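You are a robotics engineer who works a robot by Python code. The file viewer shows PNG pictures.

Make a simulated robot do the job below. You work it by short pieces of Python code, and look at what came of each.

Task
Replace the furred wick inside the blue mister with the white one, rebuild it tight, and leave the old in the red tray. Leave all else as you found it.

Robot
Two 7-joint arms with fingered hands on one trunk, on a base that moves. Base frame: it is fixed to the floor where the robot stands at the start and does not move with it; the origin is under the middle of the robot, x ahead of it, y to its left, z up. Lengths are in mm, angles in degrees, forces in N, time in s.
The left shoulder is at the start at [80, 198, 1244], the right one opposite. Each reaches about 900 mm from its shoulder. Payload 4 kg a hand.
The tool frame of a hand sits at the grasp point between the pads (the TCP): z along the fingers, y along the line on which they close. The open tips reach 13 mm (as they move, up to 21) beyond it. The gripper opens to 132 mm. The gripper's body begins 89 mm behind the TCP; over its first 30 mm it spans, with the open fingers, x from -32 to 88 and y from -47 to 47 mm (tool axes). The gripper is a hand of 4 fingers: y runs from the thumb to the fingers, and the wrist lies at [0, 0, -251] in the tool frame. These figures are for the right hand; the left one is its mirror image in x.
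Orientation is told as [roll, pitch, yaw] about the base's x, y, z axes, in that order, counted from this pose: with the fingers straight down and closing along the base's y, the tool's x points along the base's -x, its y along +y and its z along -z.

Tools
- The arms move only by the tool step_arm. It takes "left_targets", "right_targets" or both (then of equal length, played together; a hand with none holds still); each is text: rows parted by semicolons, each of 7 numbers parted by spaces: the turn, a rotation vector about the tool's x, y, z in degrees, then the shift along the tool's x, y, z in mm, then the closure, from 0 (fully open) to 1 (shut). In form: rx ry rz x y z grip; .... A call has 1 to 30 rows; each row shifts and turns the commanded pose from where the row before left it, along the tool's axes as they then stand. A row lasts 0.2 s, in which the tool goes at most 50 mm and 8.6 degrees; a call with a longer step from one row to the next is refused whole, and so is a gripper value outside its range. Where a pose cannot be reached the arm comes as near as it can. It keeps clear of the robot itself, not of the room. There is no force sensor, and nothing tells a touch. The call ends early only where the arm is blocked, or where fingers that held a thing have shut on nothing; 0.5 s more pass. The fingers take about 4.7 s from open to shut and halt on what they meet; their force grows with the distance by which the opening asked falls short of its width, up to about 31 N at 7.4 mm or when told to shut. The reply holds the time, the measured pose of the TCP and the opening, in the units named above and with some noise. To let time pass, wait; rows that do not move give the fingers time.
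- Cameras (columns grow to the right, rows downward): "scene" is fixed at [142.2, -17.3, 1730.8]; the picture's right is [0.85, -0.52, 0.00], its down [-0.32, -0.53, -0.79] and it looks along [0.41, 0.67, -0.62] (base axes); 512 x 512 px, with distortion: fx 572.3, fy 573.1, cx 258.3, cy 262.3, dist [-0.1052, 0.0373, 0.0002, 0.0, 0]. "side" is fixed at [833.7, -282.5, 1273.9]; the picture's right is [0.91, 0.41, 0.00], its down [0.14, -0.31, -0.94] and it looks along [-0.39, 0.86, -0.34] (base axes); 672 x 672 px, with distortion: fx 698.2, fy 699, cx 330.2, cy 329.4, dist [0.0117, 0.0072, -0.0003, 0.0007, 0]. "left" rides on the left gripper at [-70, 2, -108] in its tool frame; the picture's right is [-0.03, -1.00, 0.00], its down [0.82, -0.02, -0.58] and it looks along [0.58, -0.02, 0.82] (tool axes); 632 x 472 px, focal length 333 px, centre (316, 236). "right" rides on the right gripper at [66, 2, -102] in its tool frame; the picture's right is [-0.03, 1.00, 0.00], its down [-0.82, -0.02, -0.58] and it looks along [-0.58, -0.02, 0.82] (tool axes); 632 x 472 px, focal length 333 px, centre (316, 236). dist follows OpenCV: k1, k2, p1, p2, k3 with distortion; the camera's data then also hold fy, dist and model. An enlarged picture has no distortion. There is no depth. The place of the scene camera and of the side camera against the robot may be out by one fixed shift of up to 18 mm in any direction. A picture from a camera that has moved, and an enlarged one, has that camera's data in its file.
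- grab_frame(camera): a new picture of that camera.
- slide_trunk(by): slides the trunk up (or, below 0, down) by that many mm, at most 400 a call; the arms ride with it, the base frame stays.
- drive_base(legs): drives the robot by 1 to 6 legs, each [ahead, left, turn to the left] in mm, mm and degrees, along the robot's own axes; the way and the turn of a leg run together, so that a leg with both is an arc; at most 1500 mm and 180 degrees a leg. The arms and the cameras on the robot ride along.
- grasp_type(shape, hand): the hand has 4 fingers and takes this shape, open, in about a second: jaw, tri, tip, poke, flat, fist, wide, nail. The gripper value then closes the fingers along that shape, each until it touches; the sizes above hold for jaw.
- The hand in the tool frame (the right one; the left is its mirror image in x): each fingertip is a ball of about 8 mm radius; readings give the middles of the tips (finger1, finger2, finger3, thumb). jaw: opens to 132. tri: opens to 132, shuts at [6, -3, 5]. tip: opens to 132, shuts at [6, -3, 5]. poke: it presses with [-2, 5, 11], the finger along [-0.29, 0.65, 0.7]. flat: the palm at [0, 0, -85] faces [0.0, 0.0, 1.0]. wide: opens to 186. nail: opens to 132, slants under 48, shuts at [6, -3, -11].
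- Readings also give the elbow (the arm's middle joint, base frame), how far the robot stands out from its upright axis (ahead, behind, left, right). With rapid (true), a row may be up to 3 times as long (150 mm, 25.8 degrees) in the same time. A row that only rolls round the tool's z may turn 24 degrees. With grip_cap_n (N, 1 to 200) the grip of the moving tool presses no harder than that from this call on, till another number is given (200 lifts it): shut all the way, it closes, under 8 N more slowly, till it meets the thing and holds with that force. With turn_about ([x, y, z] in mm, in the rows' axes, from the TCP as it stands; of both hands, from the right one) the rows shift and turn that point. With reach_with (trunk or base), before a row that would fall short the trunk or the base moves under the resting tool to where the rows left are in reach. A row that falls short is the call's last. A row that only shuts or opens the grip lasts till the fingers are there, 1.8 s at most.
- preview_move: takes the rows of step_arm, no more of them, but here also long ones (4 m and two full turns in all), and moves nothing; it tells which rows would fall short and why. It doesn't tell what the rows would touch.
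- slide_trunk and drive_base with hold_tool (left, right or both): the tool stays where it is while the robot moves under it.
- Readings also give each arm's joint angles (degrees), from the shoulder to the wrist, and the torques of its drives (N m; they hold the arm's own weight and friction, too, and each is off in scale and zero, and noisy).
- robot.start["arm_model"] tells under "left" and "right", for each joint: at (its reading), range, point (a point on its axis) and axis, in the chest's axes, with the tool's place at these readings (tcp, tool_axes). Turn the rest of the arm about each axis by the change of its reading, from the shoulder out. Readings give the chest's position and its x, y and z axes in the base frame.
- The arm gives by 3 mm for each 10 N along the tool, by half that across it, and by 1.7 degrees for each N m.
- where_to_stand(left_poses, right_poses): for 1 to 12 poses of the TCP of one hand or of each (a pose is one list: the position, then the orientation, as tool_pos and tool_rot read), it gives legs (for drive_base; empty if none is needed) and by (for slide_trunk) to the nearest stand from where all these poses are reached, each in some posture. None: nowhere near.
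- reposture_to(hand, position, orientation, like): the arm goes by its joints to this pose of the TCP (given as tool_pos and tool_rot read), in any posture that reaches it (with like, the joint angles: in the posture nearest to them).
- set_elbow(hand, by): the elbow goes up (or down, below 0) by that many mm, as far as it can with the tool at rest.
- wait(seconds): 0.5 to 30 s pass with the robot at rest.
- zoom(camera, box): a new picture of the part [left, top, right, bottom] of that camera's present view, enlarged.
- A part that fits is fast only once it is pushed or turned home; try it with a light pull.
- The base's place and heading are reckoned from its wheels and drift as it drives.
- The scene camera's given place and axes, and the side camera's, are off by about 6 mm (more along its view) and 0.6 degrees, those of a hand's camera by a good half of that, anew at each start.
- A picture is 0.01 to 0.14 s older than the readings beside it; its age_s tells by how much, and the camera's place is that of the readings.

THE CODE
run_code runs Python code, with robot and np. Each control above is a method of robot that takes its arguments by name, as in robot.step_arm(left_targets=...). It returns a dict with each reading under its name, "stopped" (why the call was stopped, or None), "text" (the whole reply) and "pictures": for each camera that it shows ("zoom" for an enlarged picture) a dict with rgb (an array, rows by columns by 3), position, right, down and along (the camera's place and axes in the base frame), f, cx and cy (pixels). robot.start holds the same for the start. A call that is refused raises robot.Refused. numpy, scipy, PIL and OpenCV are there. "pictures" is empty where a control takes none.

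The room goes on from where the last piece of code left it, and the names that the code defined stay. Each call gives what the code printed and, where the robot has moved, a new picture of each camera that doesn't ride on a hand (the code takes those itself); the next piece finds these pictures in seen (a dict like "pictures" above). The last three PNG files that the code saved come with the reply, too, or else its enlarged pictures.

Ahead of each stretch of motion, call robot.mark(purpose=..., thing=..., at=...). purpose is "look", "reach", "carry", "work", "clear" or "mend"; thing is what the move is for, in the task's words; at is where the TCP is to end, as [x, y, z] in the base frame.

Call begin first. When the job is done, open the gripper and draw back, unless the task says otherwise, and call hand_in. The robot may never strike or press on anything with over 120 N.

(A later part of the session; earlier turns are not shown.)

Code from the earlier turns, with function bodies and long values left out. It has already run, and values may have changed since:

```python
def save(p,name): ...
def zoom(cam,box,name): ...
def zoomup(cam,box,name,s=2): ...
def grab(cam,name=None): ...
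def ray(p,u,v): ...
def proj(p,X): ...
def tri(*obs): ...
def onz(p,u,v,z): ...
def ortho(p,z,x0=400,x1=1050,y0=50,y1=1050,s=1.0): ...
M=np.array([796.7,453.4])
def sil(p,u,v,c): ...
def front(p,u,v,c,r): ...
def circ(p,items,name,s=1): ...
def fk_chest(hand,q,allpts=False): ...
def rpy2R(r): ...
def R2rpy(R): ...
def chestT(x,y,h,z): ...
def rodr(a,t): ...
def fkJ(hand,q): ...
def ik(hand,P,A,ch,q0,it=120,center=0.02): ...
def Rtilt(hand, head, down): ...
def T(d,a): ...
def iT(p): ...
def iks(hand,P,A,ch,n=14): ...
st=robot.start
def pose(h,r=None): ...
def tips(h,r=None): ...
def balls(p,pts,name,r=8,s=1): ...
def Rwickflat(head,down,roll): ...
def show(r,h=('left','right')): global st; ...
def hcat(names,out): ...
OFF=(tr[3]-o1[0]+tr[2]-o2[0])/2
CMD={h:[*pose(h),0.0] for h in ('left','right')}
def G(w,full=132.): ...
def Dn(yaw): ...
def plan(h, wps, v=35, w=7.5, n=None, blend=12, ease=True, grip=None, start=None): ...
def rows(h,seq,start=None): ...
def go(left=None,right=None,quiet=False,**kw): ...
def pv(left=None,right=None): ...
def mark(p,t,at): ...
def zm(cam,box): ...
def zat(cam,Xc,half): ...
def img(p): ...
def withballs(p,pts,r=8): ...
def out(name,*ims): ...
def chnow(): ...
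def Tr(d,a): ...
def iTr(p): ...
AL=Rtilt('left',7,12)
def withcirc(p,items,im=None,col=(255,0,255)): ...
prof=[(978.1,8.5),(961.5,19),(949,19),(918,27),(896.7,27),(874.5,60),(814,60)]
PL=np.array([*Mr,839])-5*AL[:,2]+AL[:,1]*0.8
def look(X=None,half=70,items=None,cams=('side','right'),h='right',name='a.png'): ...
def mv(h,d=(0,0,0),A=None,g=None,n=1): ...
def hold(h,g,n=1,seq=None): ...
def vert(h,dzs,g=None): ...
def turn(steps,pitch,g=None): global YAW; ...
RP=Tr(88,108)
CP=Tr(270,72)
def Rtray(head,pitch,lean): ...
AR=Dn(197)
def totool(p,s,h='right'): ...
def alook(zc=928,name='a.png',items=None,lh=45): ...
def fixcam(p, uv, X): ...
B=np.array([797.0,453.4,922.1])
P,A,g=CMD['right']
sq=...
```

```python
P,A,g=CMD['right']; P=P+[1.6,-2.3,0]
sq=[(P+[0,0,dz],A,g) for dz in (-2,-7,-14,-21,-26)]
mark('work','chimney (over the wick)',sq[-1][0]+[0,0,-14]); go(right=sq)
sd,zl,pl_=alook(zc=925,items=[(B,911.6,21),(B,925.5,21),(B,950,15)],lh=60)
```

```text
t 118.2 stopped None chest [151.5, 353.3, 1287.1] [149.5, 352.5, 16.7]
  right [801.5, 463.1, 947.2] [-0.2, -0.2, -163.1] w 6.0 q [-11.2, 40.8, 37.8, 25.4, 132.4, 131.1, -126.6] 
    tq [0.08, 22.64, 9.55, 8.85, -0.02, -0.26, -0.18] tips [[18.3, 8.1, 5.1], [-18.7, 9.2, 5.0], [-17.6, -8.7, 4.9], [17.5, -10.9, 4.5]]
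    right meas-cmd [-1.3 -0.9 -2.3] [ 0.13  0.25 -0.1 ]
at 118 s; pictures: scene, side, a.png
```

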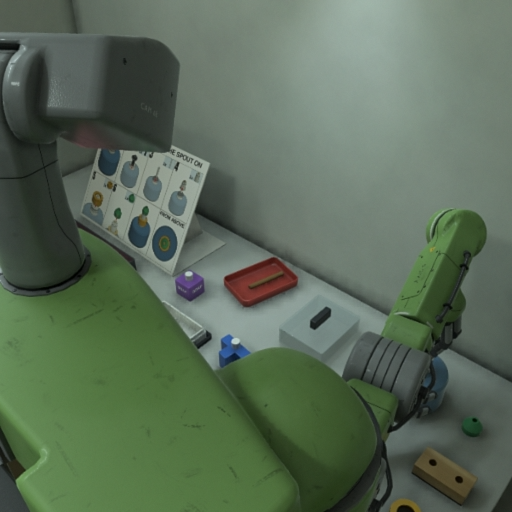

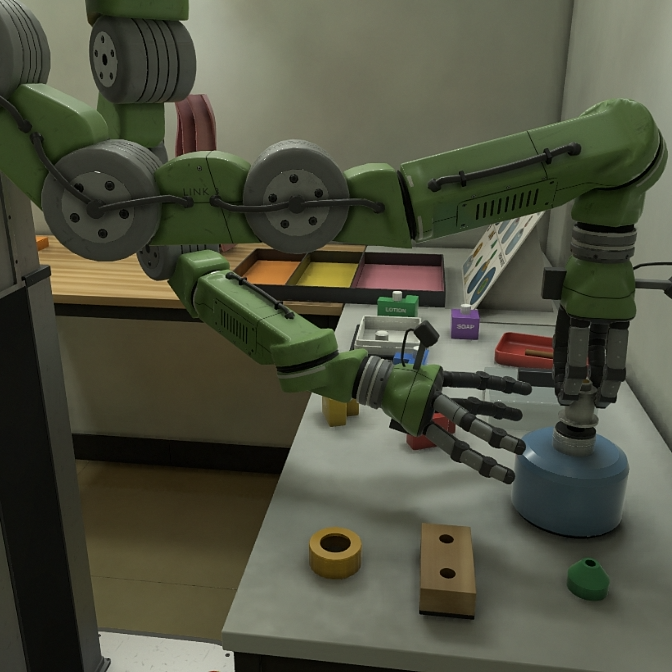

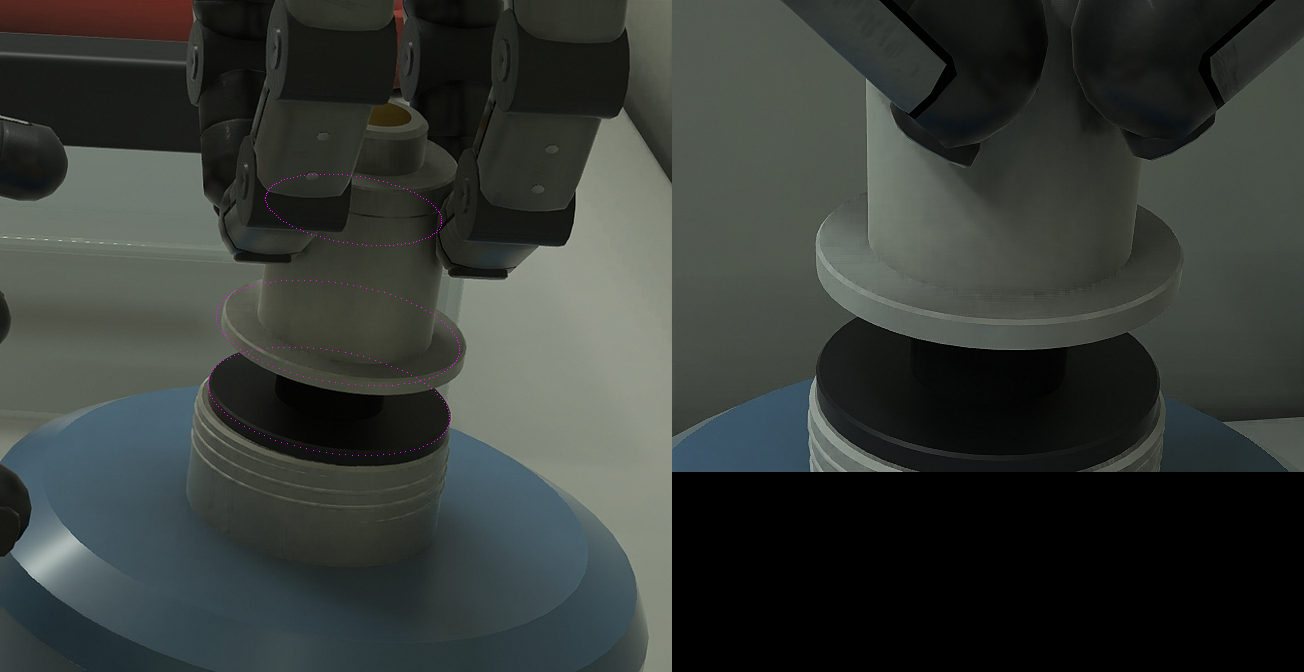

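```python
P,A,g=CMD['right']; P=P+[-1.0,0.7,0]
sq=[(P+[0,0,dz],A,g) for dz in (-1.5,-5,-9,-12,-13.6)]
go(right=sq)
sd,zl,pl_=alook(zc=925,items=[(B,911.6,21),(B,957.4,6),(B,949,15)],lh=60)
```

```text
t 119.4 stopped None chest [151.2, 353.3, 1287.1] [149.5, 352.5, 16.8]
  right [800.0, 464.2, 935.1] [-0.2, 0.0, -163.2] w 6.0 q [-11.3, 40.3, 36.3, 26.4, 133.6, 129.2, -125.3] 
    tq [-0.64, 20.94, 8.37, 7.93, -0.08, -0.26, -0.24] tips [[18.3, 8.1, 5.1], [-18.7, 9.2, 5.0], [-17.6, -8.7, 4.9], [17.5, -9.4, 4.8]]
    right meas-cmd [-1.8 -0.5 -0.8] [ 0.19  0.06 -0.2 ]
at 119 s; pictures: scene, side, a.png
```

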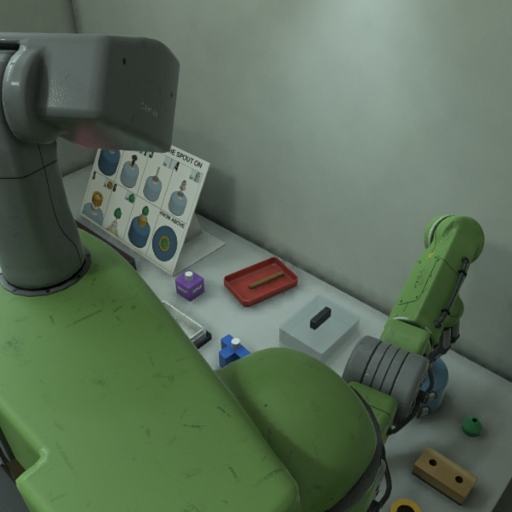

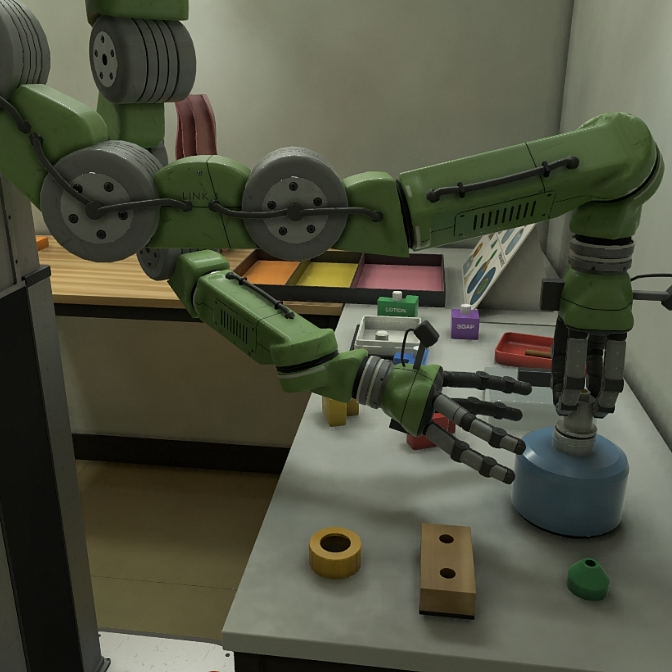

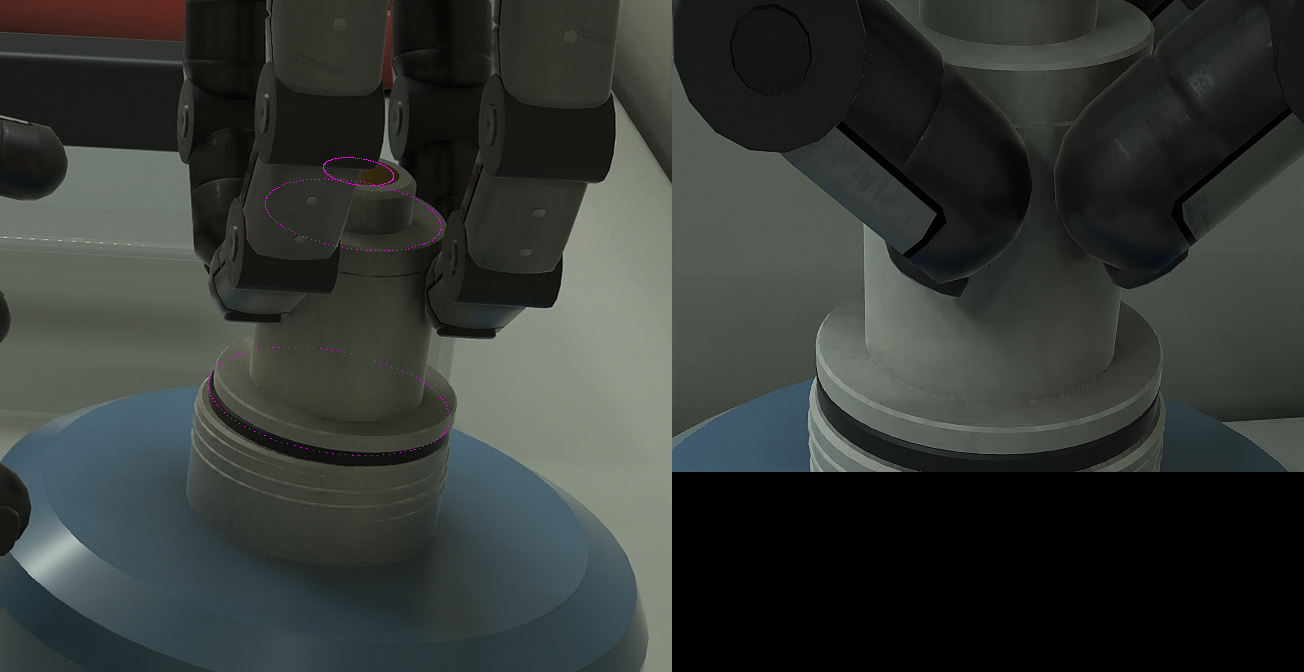

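```python
P,A,g=CMD['right']
sr=hold('right',G(32),1)
s2=plan('right',[(P+[0,0,30],None),(P+[-3,-12,44],None),([775,385,980],None),([690,300,966],None),([*(RP+[12,4]),935],None),([*RP,870],None),([*RP,820.5],None)],v=34,blend=9,grip=G(54))
sr+=s2
PL2=PL+[0.3,-1.0,0.5]
sl=hold('left',0.0,4)+plan('left',[(PL2-AL[:,2]*22+[0,0,4],None),(PL2,None)],v=14)
r=pv(left=sl,right=sr)
mark('reach','yellow ring (right hand), tank (left hand)',sr[-1][0]); go(left=sl,right=sr)
L=look(items=[(RP-OFF[:2]-1,811,27)],cams=('side','right','left'))
out('b.png',withcirc(zat('side',[*M,900],90),[(B,957.4,6),(B,949,15),(M,874.5,59.5)]),withcirc(zat('scene',[*M,925],43),[(B,957.4,6),(B,949,15),(M,874.5,59.5)]))
```

```text
16 rows: every row is in reach
left fingertips at the last pose, as now bent (base frame): [[794.0, 538.0, 857.0], [787.0, 537.0, 822.0], [805.0, 390.0, 822.0], [812.0, 391.0, 857.0]]
right fingertips at the last pose, as now bent (base frame): [[617.0, 265.0, 814.0], [583.0, 254.0, 814.0], [577.0, 271.0, 814.0], [612.0, 283.0, 814.0]]
t 124.3 stopped None chest [149.8, 352.7, 1285.1] [149.5, 352.5, 16.7]
  left [794.5, 462.4, 840.5] [-0.2, -78.0, 7.4] w 131.8 q [-36.0, -5.2, 45.5, 33.4, 76.0, 29.8, 5.4] 
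    tq [-0.61, 10.33, 12.04, 6.46, -0.45, 0.09, 0.04] tips [[-18.1, 74.1, 4.9], [18.0, 74.7, 4.9], [17.6, -74.4, 4.8], [-18.3, -74.2, 4.5]]
  right [597.8, 269.2, 817.1] [-0.2, -0.1, -163.2] w 54.6 q [2.2, -38.3, 72.6, 69.0, 133.3, 129.7, -139.2] 
    tq [-0.14, 6.03, 8.01, 8.92, -0.02, -0.26, -0.19] tips [[18.0, 35.4, 5.3], [-17.8, 34.5, 5.3], [-18.2, -34.5, 5.7], [18.4, -35.4, 5.1]]
    left meas-cmd [-0.21 -0.77 -0.04] [-0.04 -0.01  0.2 ]
    right meas-cmd [-1.37 -0.23 -3.4 ] [ 0.16  0.15 -0.2 ]
at 124 s; pictures: scene, side, a.png, b.png
```

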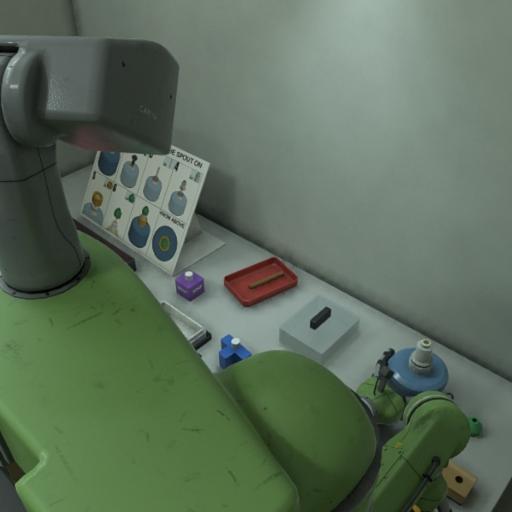

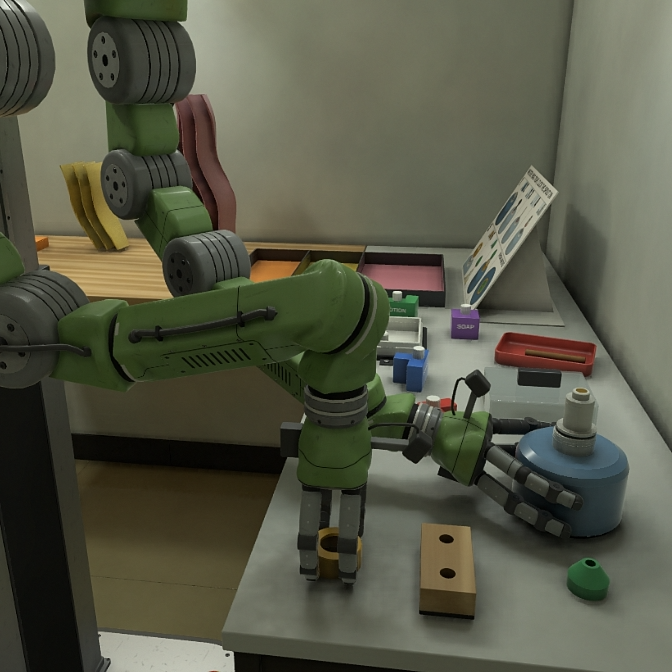

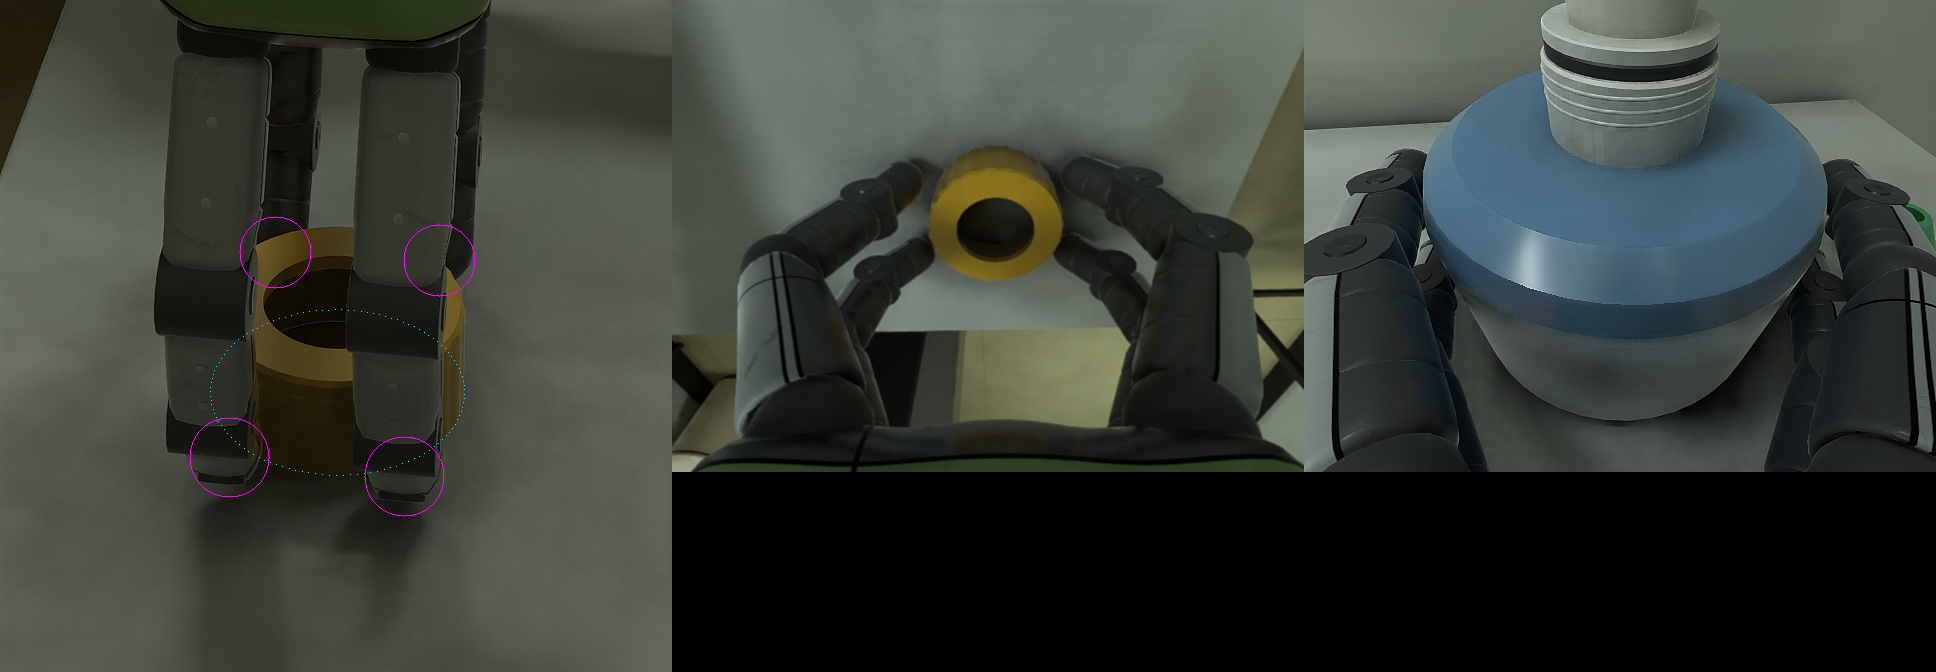

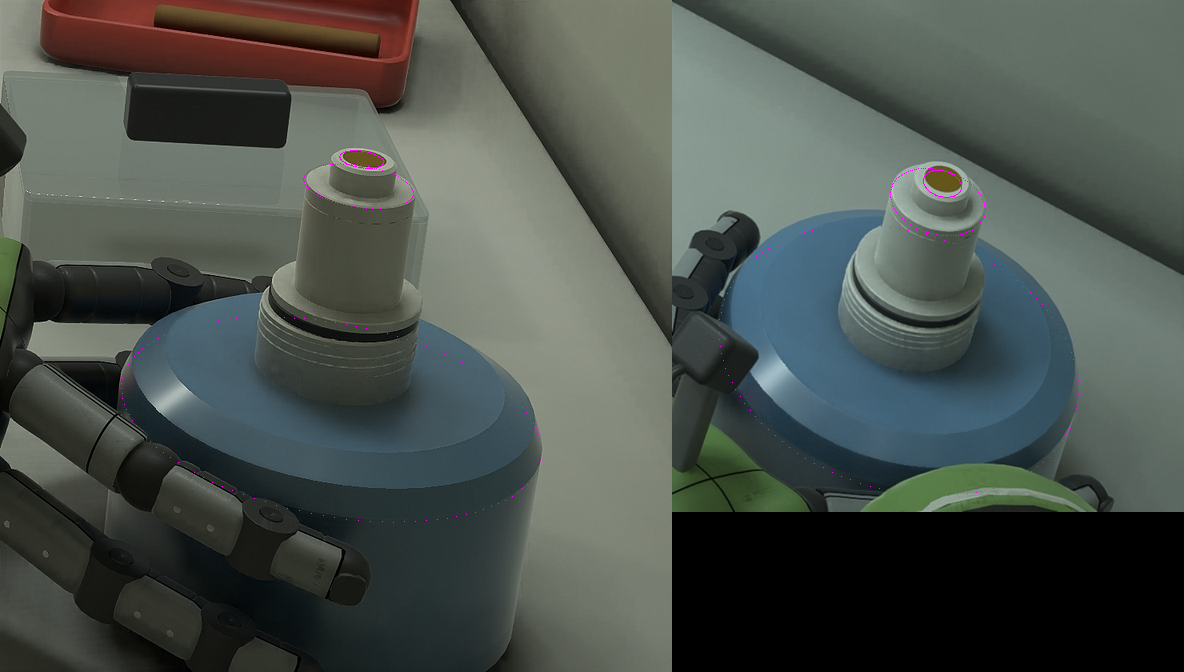

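```python
sr=mv('right',(0,-0.5,0.5),g=G(50)); sr+=hold('right',1.0,1,sr)
go(left=hold('left',1.0,2),right=sr,grip_cap_n=200)
RX=np.array([800.0,465.0])
sq=plan('right',[([*RP,860],None),([*(RP+[10,3]),928],None),([690,297,964],Dn(205)),([778,385,980],Dn(222)),([*(RX+[-1,-5]),980],Dn(235)),([*RX,970],None)],v=32,blend=8)
r=pv(right=sq)
mark('carry','yellow ring',[*RX,914]); go(right=sq,grip_cap_n=18); YAW=235; print(st['left_grip_width'])
L=look(X=[*M,945],half=60,items=[(B,957.4,6),(B,962,27),(B,983,16.5)],cams=('side','right','left'))
```

```text
t 126.7 stopped None chest [150.0, 353.0, 1285.1] [149.5, 352.5, 16.8]
  left [794.7, 462.9, 840.4] [-0.3, -78.1, 7.2] w 111.7 q [-35.9, -5.2, 45.4, 33.5, 75.9, 29.7, 5.5] 
    tq [-1.51, 11.04, 12.27, 6.37, -0.47, -0.18, 0.07] tips [[-17.7, 64.2, 6.2], [18.2, 64.1, 6.2], [18.0, -63.2, 5.5], [-18.5, -63.0, 5.9]]
  right [597.8, 269.0, 818.5] [-0.2, -0.1, -163.2] w 36.2 q [2.3, -38.3, 72.7, 68.9, 133.2, 129.9, -139.4] 
    tq [-0.13, 6.38, 7.95, 8.72, -0.11, -0.21, -0.21] tips [[18.8, 25.1, 3.2], [-17.9, 24.2, 3.9], [-17.2, -24.3, 4.7], [19.4, -23.9, 4.5]]
    left meas-cmd [-0.01 -0.27 -0.14] [-0.05 -0.11 -0.09]
    right meas-cmd [-1.37  0.07 -2.5 ] [ 0.16  0.15 -0.2 ]
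14 rows: every row is in reach
right fingertips at the last pose, as now bent (base frame): [[829.0, 464.0, 965.0], [809.0, 434.0, 965.0], [768.0, 463.0, 964.0], [790.0, 493.0, 965.0]]
t 130.1 stopped None chest [152.2, 353.6, 1288.0] [149.5, 352.5, 16.7]
  right [798.7, 464.1, 969.3] [0.1, -0.3, -125.2] w 36.6 q [-11.6, 40.5, 48.0, 14.0, 133.8, 128.5, -162.5] 
    tq [0.07, 22.52, 9.53, 8.61, -0.02, -0.27, -0.21] tips [[18.4, 26.6, 4.5], [-18.1, 26.0, 5.3], [-17.2, -24.3, 4.7], [18.8, -24.8, 4.4]]
    right meas-cmd [-1.3 -0.9 -0.7] [-0.3   0.09 -0.2 ]
112.3
at 130 s; pictures: scene, side, a.png
```

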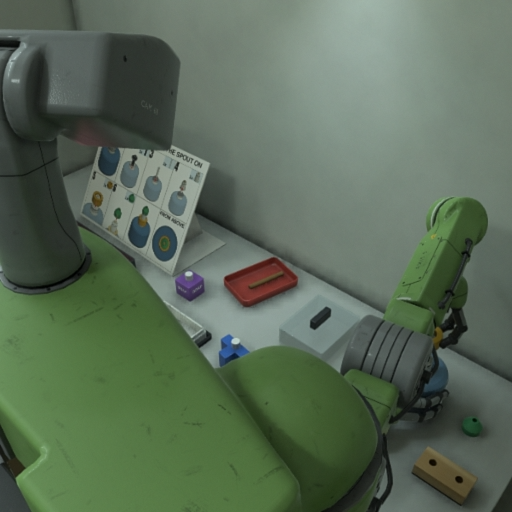

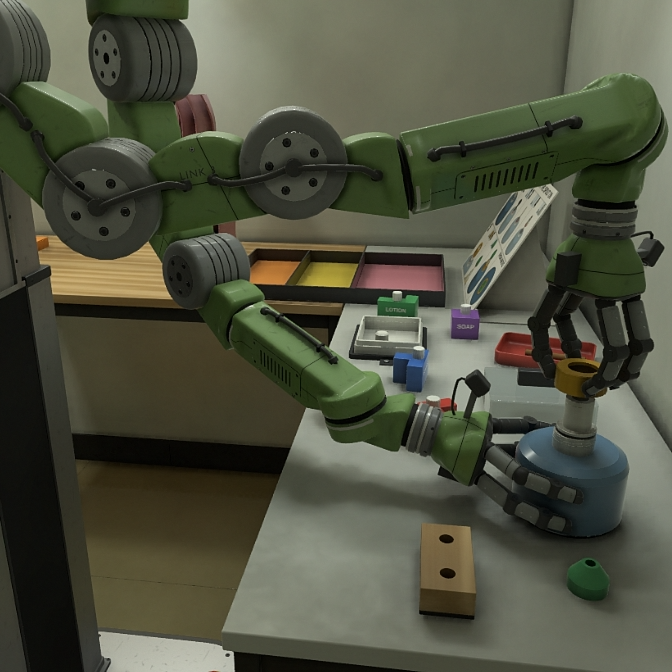

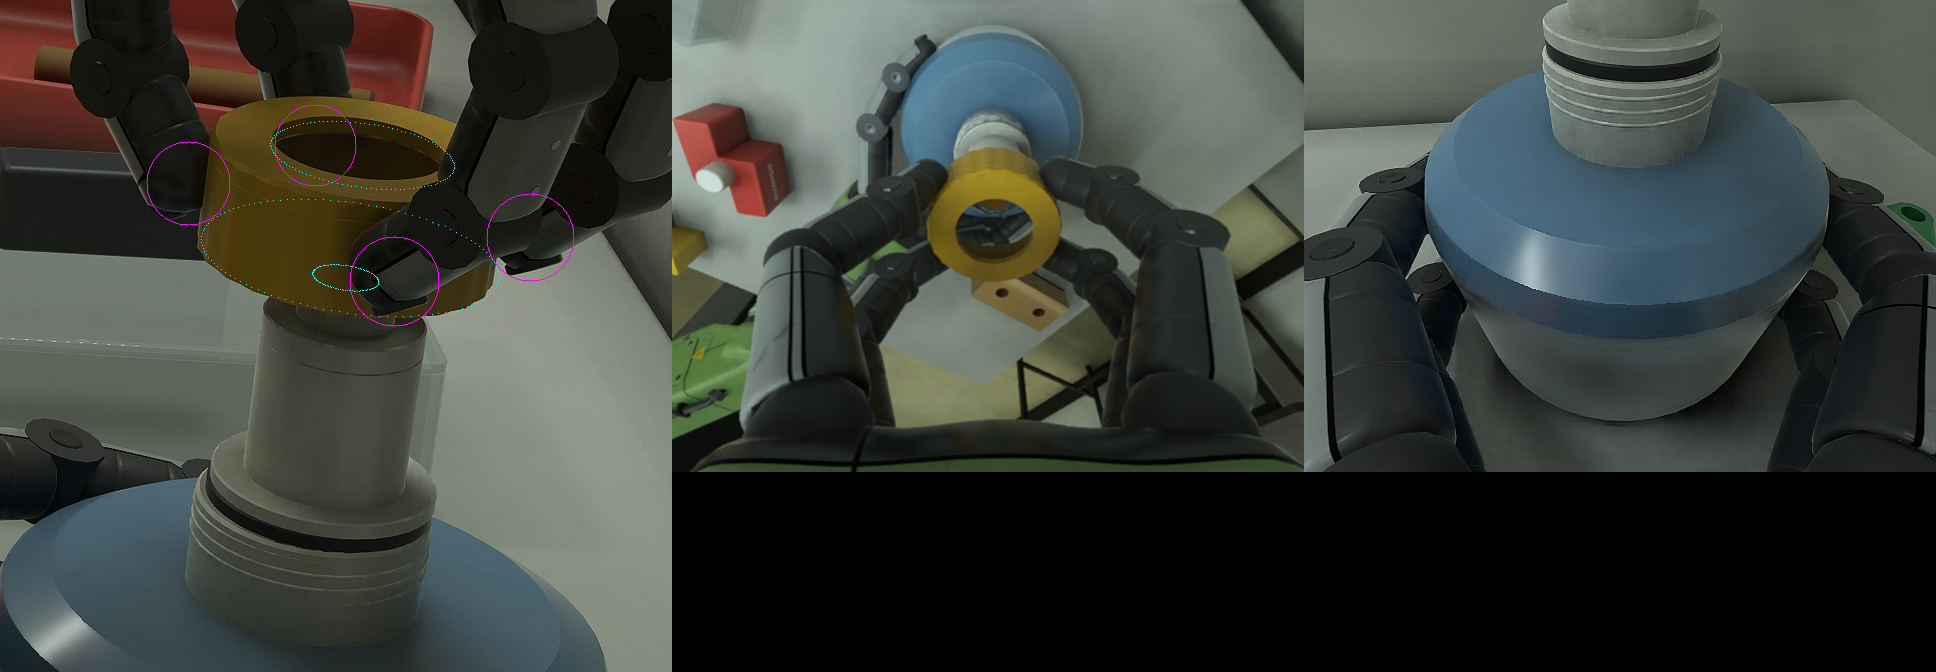

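```python
P,A,g=CMD['right']; P=P+[0.3,0,0]
sq=[(P+[0,0,dz],A,g) for dz in (-4,-12,-21,-27,-29)]
mark('work','yellow ring (screw on)',[*RX,906]); go(right=sq)
L=look(X=[*M,935],half=60,items=[(B,957.4,6),(B,933,27),(B,954.5,16.5)],cams=('side','left'))
out('b.png',zm('right',[240,140,400,300]))
```

```text
t 131.6 stopped None chest [152.1, 353.7, 1288.0] [149.5, 352.5, 16.7]
  right [799.0, 463.4, 939.2] [0.0, 0.0, -125.2] w 36.6 q [-11.4, 39.3, 44.2, 16.4, 136.6, 124.2, -160.0] 
    tq [-0.43, 21.57, 9.6, 9.09, -0.1, -0.08, -0.26] tips [[18.4, 26.6, 4.5], [-18.1, 26.0, 5.3], [-17.2, -24.3, 4.7], [18.8, -24.8, 4.4]]
    right meas-cmd [-1.3 -1.6 -1.8] [ 0.   0.  -0.2]
at 132 s; pictures: scene, side, a.png, b.png
```

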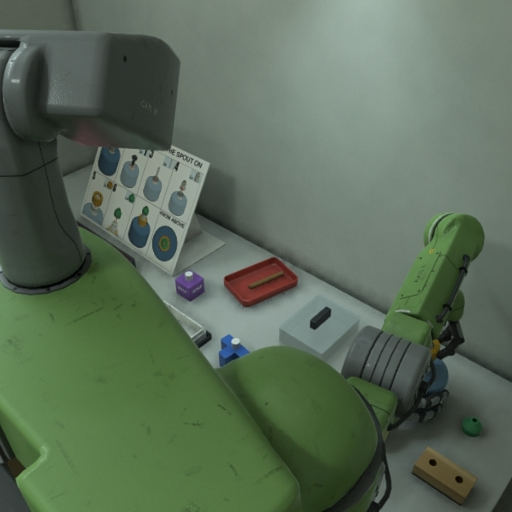

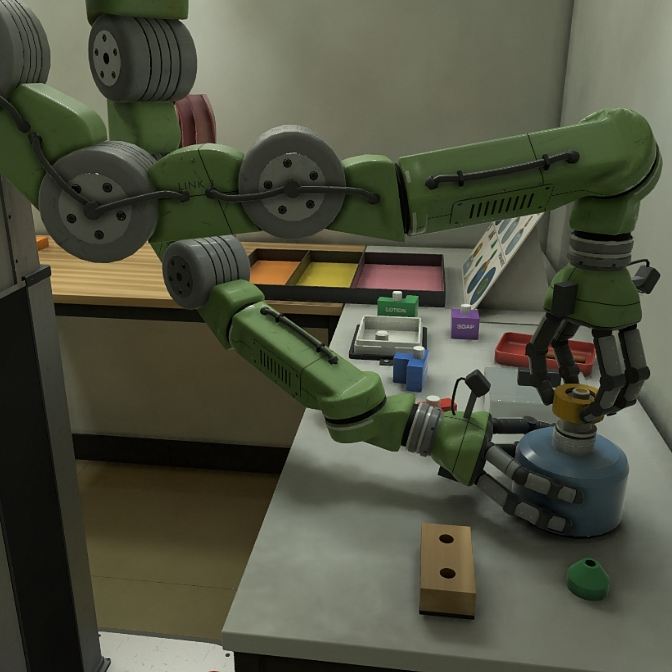

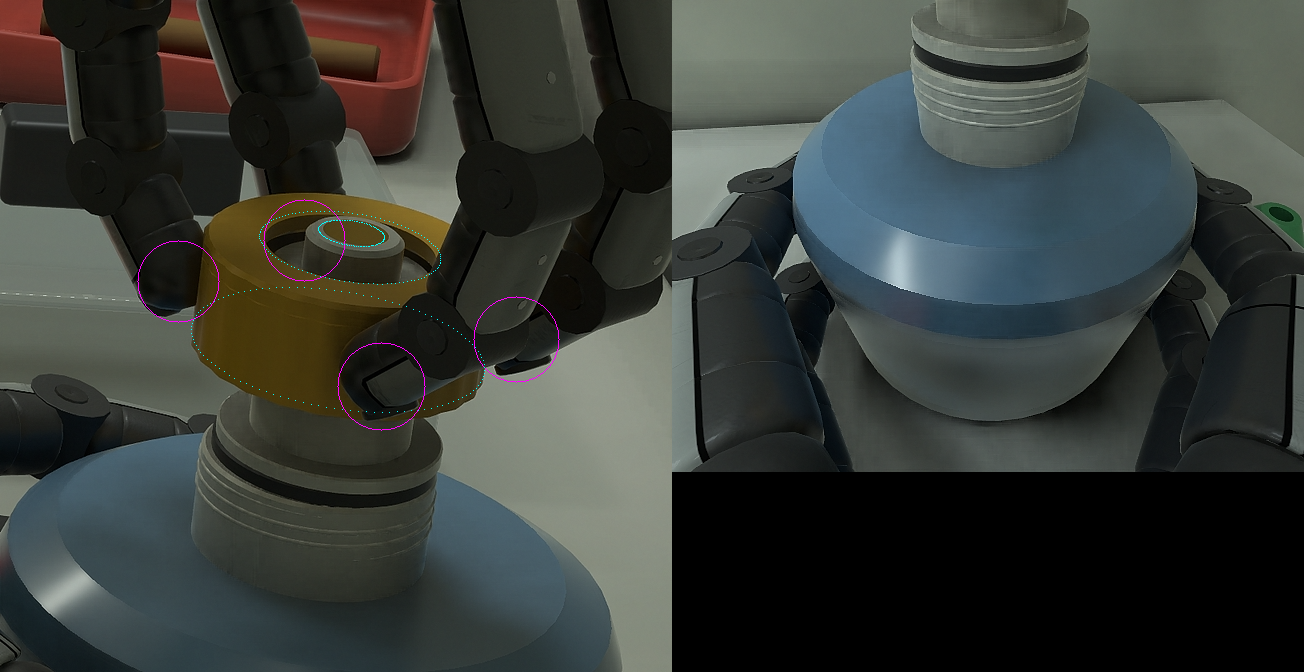

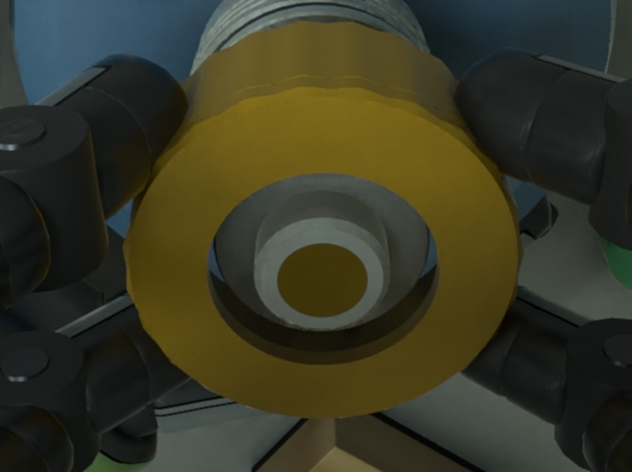

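```python
sq=vert('right',[-3,-8,-14,-19,-23,-26,-28.5]); go(right=sq)
def rlook(name='a.png'): return look(X=[*M,915],half=60,items=[(M,z,r_) for z,r_ in prof[3:5]],cams=('side','right','left'),name=name)
L=rlook(); print(CMD['right'][0])
```

```text
t 133.5 stopped None chest [150.8, 353.8, 1288.5] [149.5, 352.5, 16.8]
  right [799.6, 464.4, 912.6] [0.0, 0.0, -125.2] w 36.4 q [-11.4, 38.9, 40.4, 18.1, 139.0, 120.2, -157.6] 
    tq [0.53, 22.22, 8.62, 8.05, -0.38, -0.75, -0.21] tips [[17.6, 26.1, 4.0], [-18.1, 26.0, 5.3], [-17.2, -24.3, 4.7], [18.8, -24.8, 4.4]]
    right meas-cmd [-0.7 -0.6  0.1] [ 0.   0.  -0.2]
[800.3 465.  912.5]
at 133 s; pictures: scene, side, a.png
```

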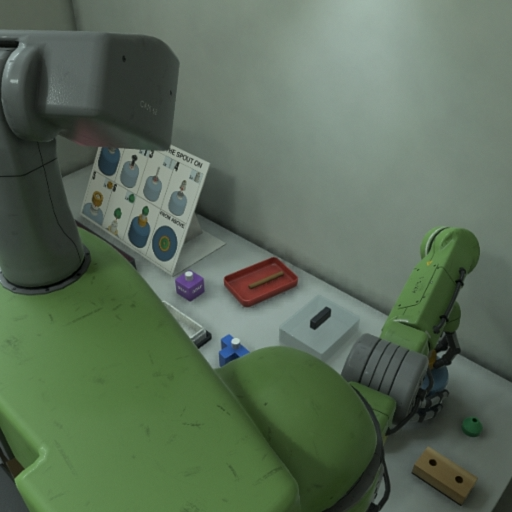

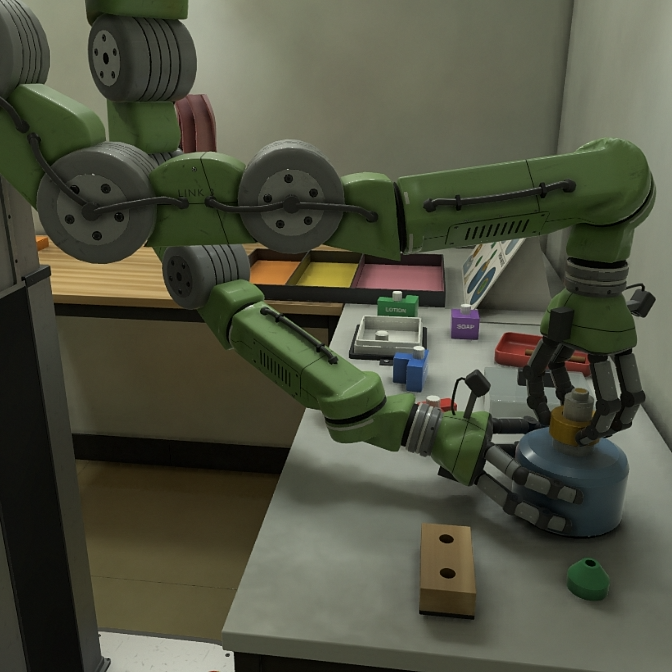

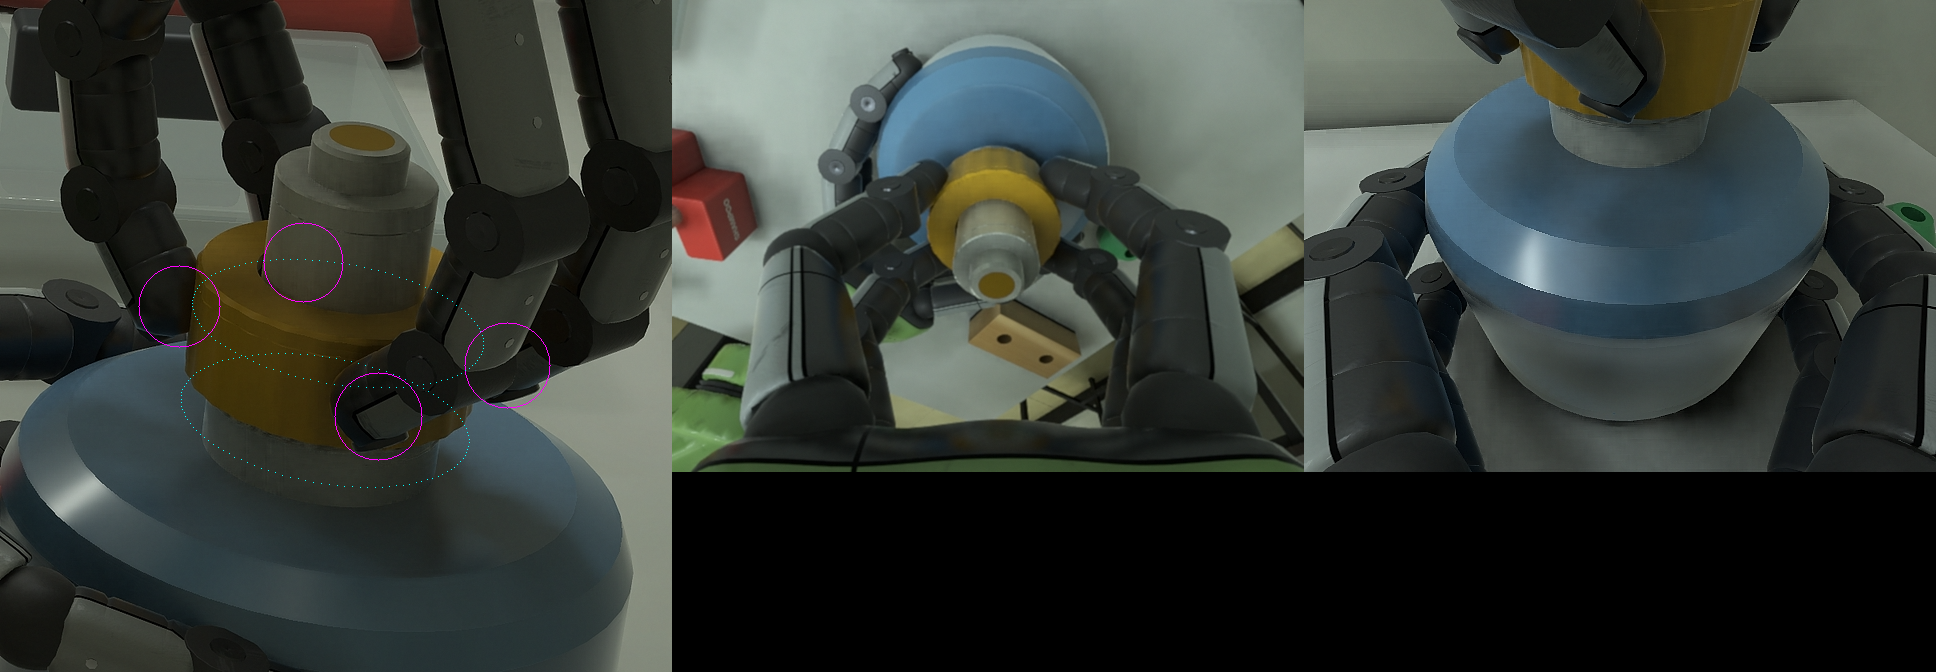

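```python
s0=CMD['right']; CMD['right']=[s0[0]+[0,0,-0.8],s0[1],s0[2]]
sq=[tuple(CMD['right'])]+turn([-6,-12,-18]+[-22]*12+[-18,-10],3.3); CMD['right']=s0
go(right=sq); L=rlook(); print(YAW,CMD['right'][0])
```

```text
t 137.6 stopped None chest [150.5, 353.6, 1288.5] [149.5, 352.5, 16.8]
  right [798.5, 464.4, 909.9] [-0.1, 0.0, -93.1] w 36.6 q [-11.4, 49.5, 2.9, 55.1, 128.3, 137.0, 159.5] 
    tq [-0.54, 21.01, 7.65, 7.29, -0.15, -0.42, -0.21] tips [[17.6, 26.1, 4.0], [-18.5, 26.3, 4.5], [-17.2, -24.3, 4.7], [18.8, -24.8, 4.4]]
    right meas-cmd [-1.8  -0.6   1.21] [ 0.01  0.1  -0.1 ]
-93 [800.3  465.   908.69]
at 138 s; pictures: scene, side, a.png
```

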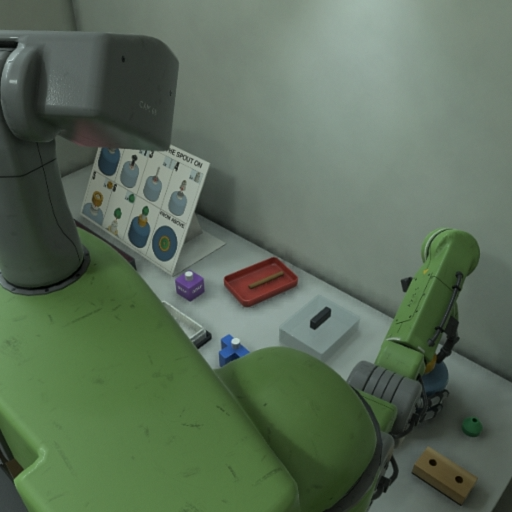

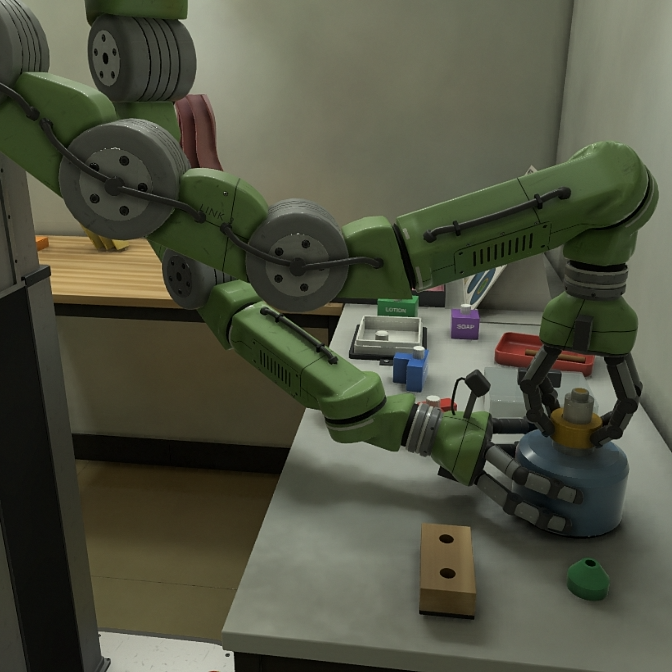

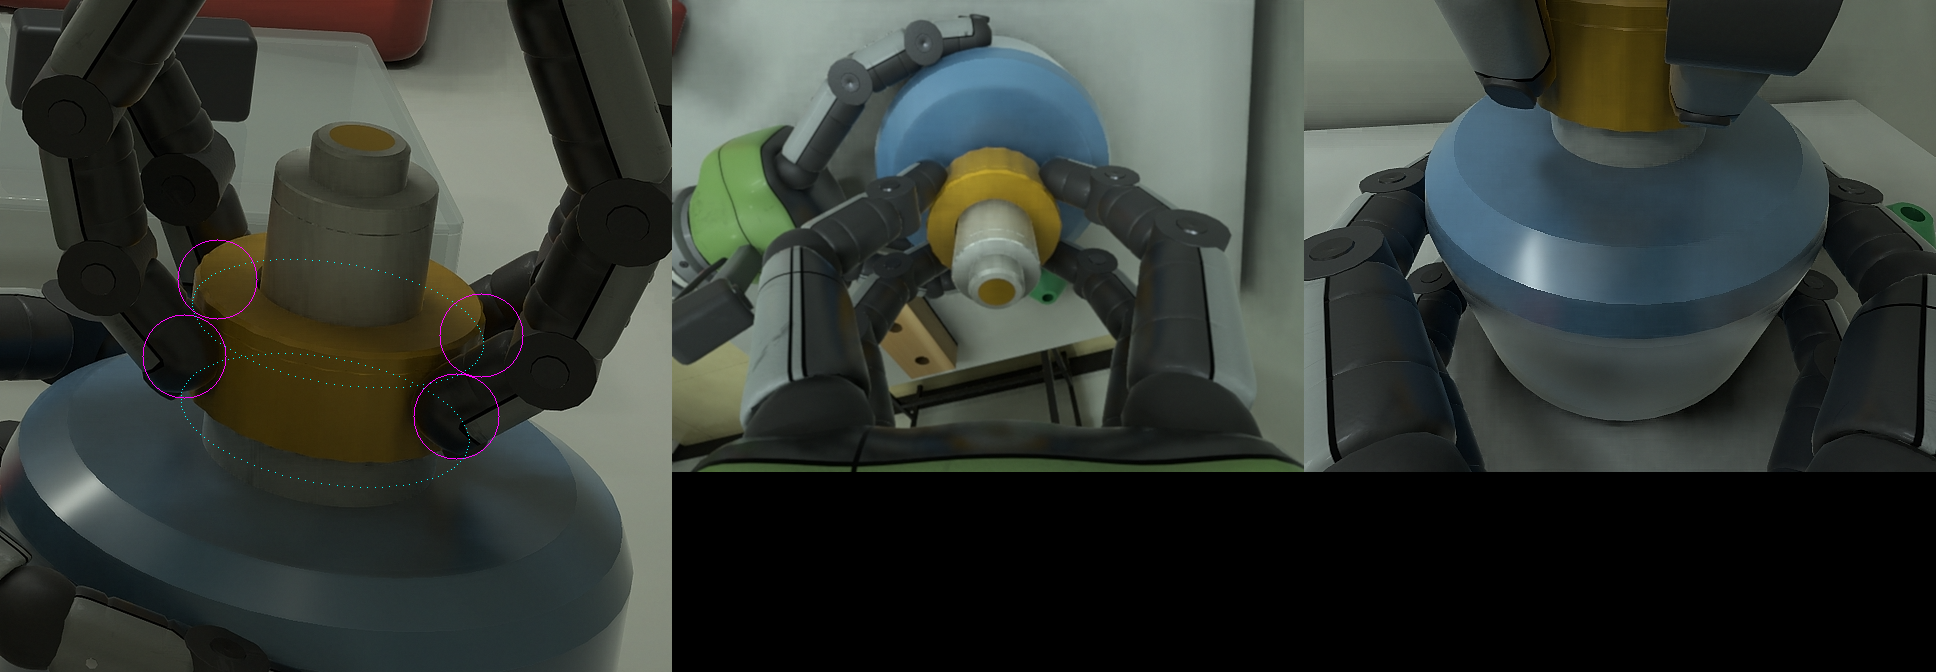

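```python
def regrip(back,dz=0.0):
    s0=CMD['right']; sq=[(s0[0]+[0,0,dz],s0[1],G(57))]; CMD['right']=list(sq[-1])
    n=int(np.ceil(back/23.))+1; w=np.ones(n); w[0]=w[-1]=0.5
    sq+=turn(list(w/w.sum()*back),0); CMD['right']=s0
    return sq+hold('right',1.0,1,sq)
go(right=regrip(328,0.8))
go(right=turn([-10,-18]+[-22.7]*12+[-18,-9.6],3.3)); L=rlook(); print(YAW,CMD['right'][0])
```

```text
t 143.7 stopped None chest [151.9, 354.2, 1288.2] [149.5, 352.5, 16.7]
  right [799.2, 464.7, 907.4] [0.1, 0.0, -125.0] w 38.1 q [-11.5, 38.6, 39.5, 19.2, 139.0, 120.1, -157.7] 
    tq [-0.46, 22.54, 9.15, 9.21, -0.03, -0.29, -0.12] tips [[18.1, 25.8, 5.0], [-18.6, 25.4, 5.9], [-17.8, -26.2, 4.8], [19.2, -26.6, 5.3]]
    right meas-cmd [-1.1  -0.3  -2.09] [-0.06 -0.08 -0.  ]
t 147.4 stopped None chest [151.7, 354.2, 1288.2] [149.5, 352.5, 16.7]
  right [798.4, 464.4, 903.9] [-0.1, 0.2, -93.1] w 38.2 q [-11.3, 49.4, 2.4, 55.2, 129.1, 136.1, 160.1] 
    tq [-0.07, 22.58, 9.06, 8.34, -0.1, -0.08, -0.26] tips [[18.1, 25.8, 5.0], [-18.6, 25.4, 5.9], [-17.8, -26.2, 4.8], [19.2, -26.6, 5.3]]
    right meas-cmd [-1.9  -0.6  -2.59] [ 0.21  0.09 -0.1 ]
-92.99999999999989 [800.3  465.   906.49]
at 147 s; pictures: scene, side, a.png
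```

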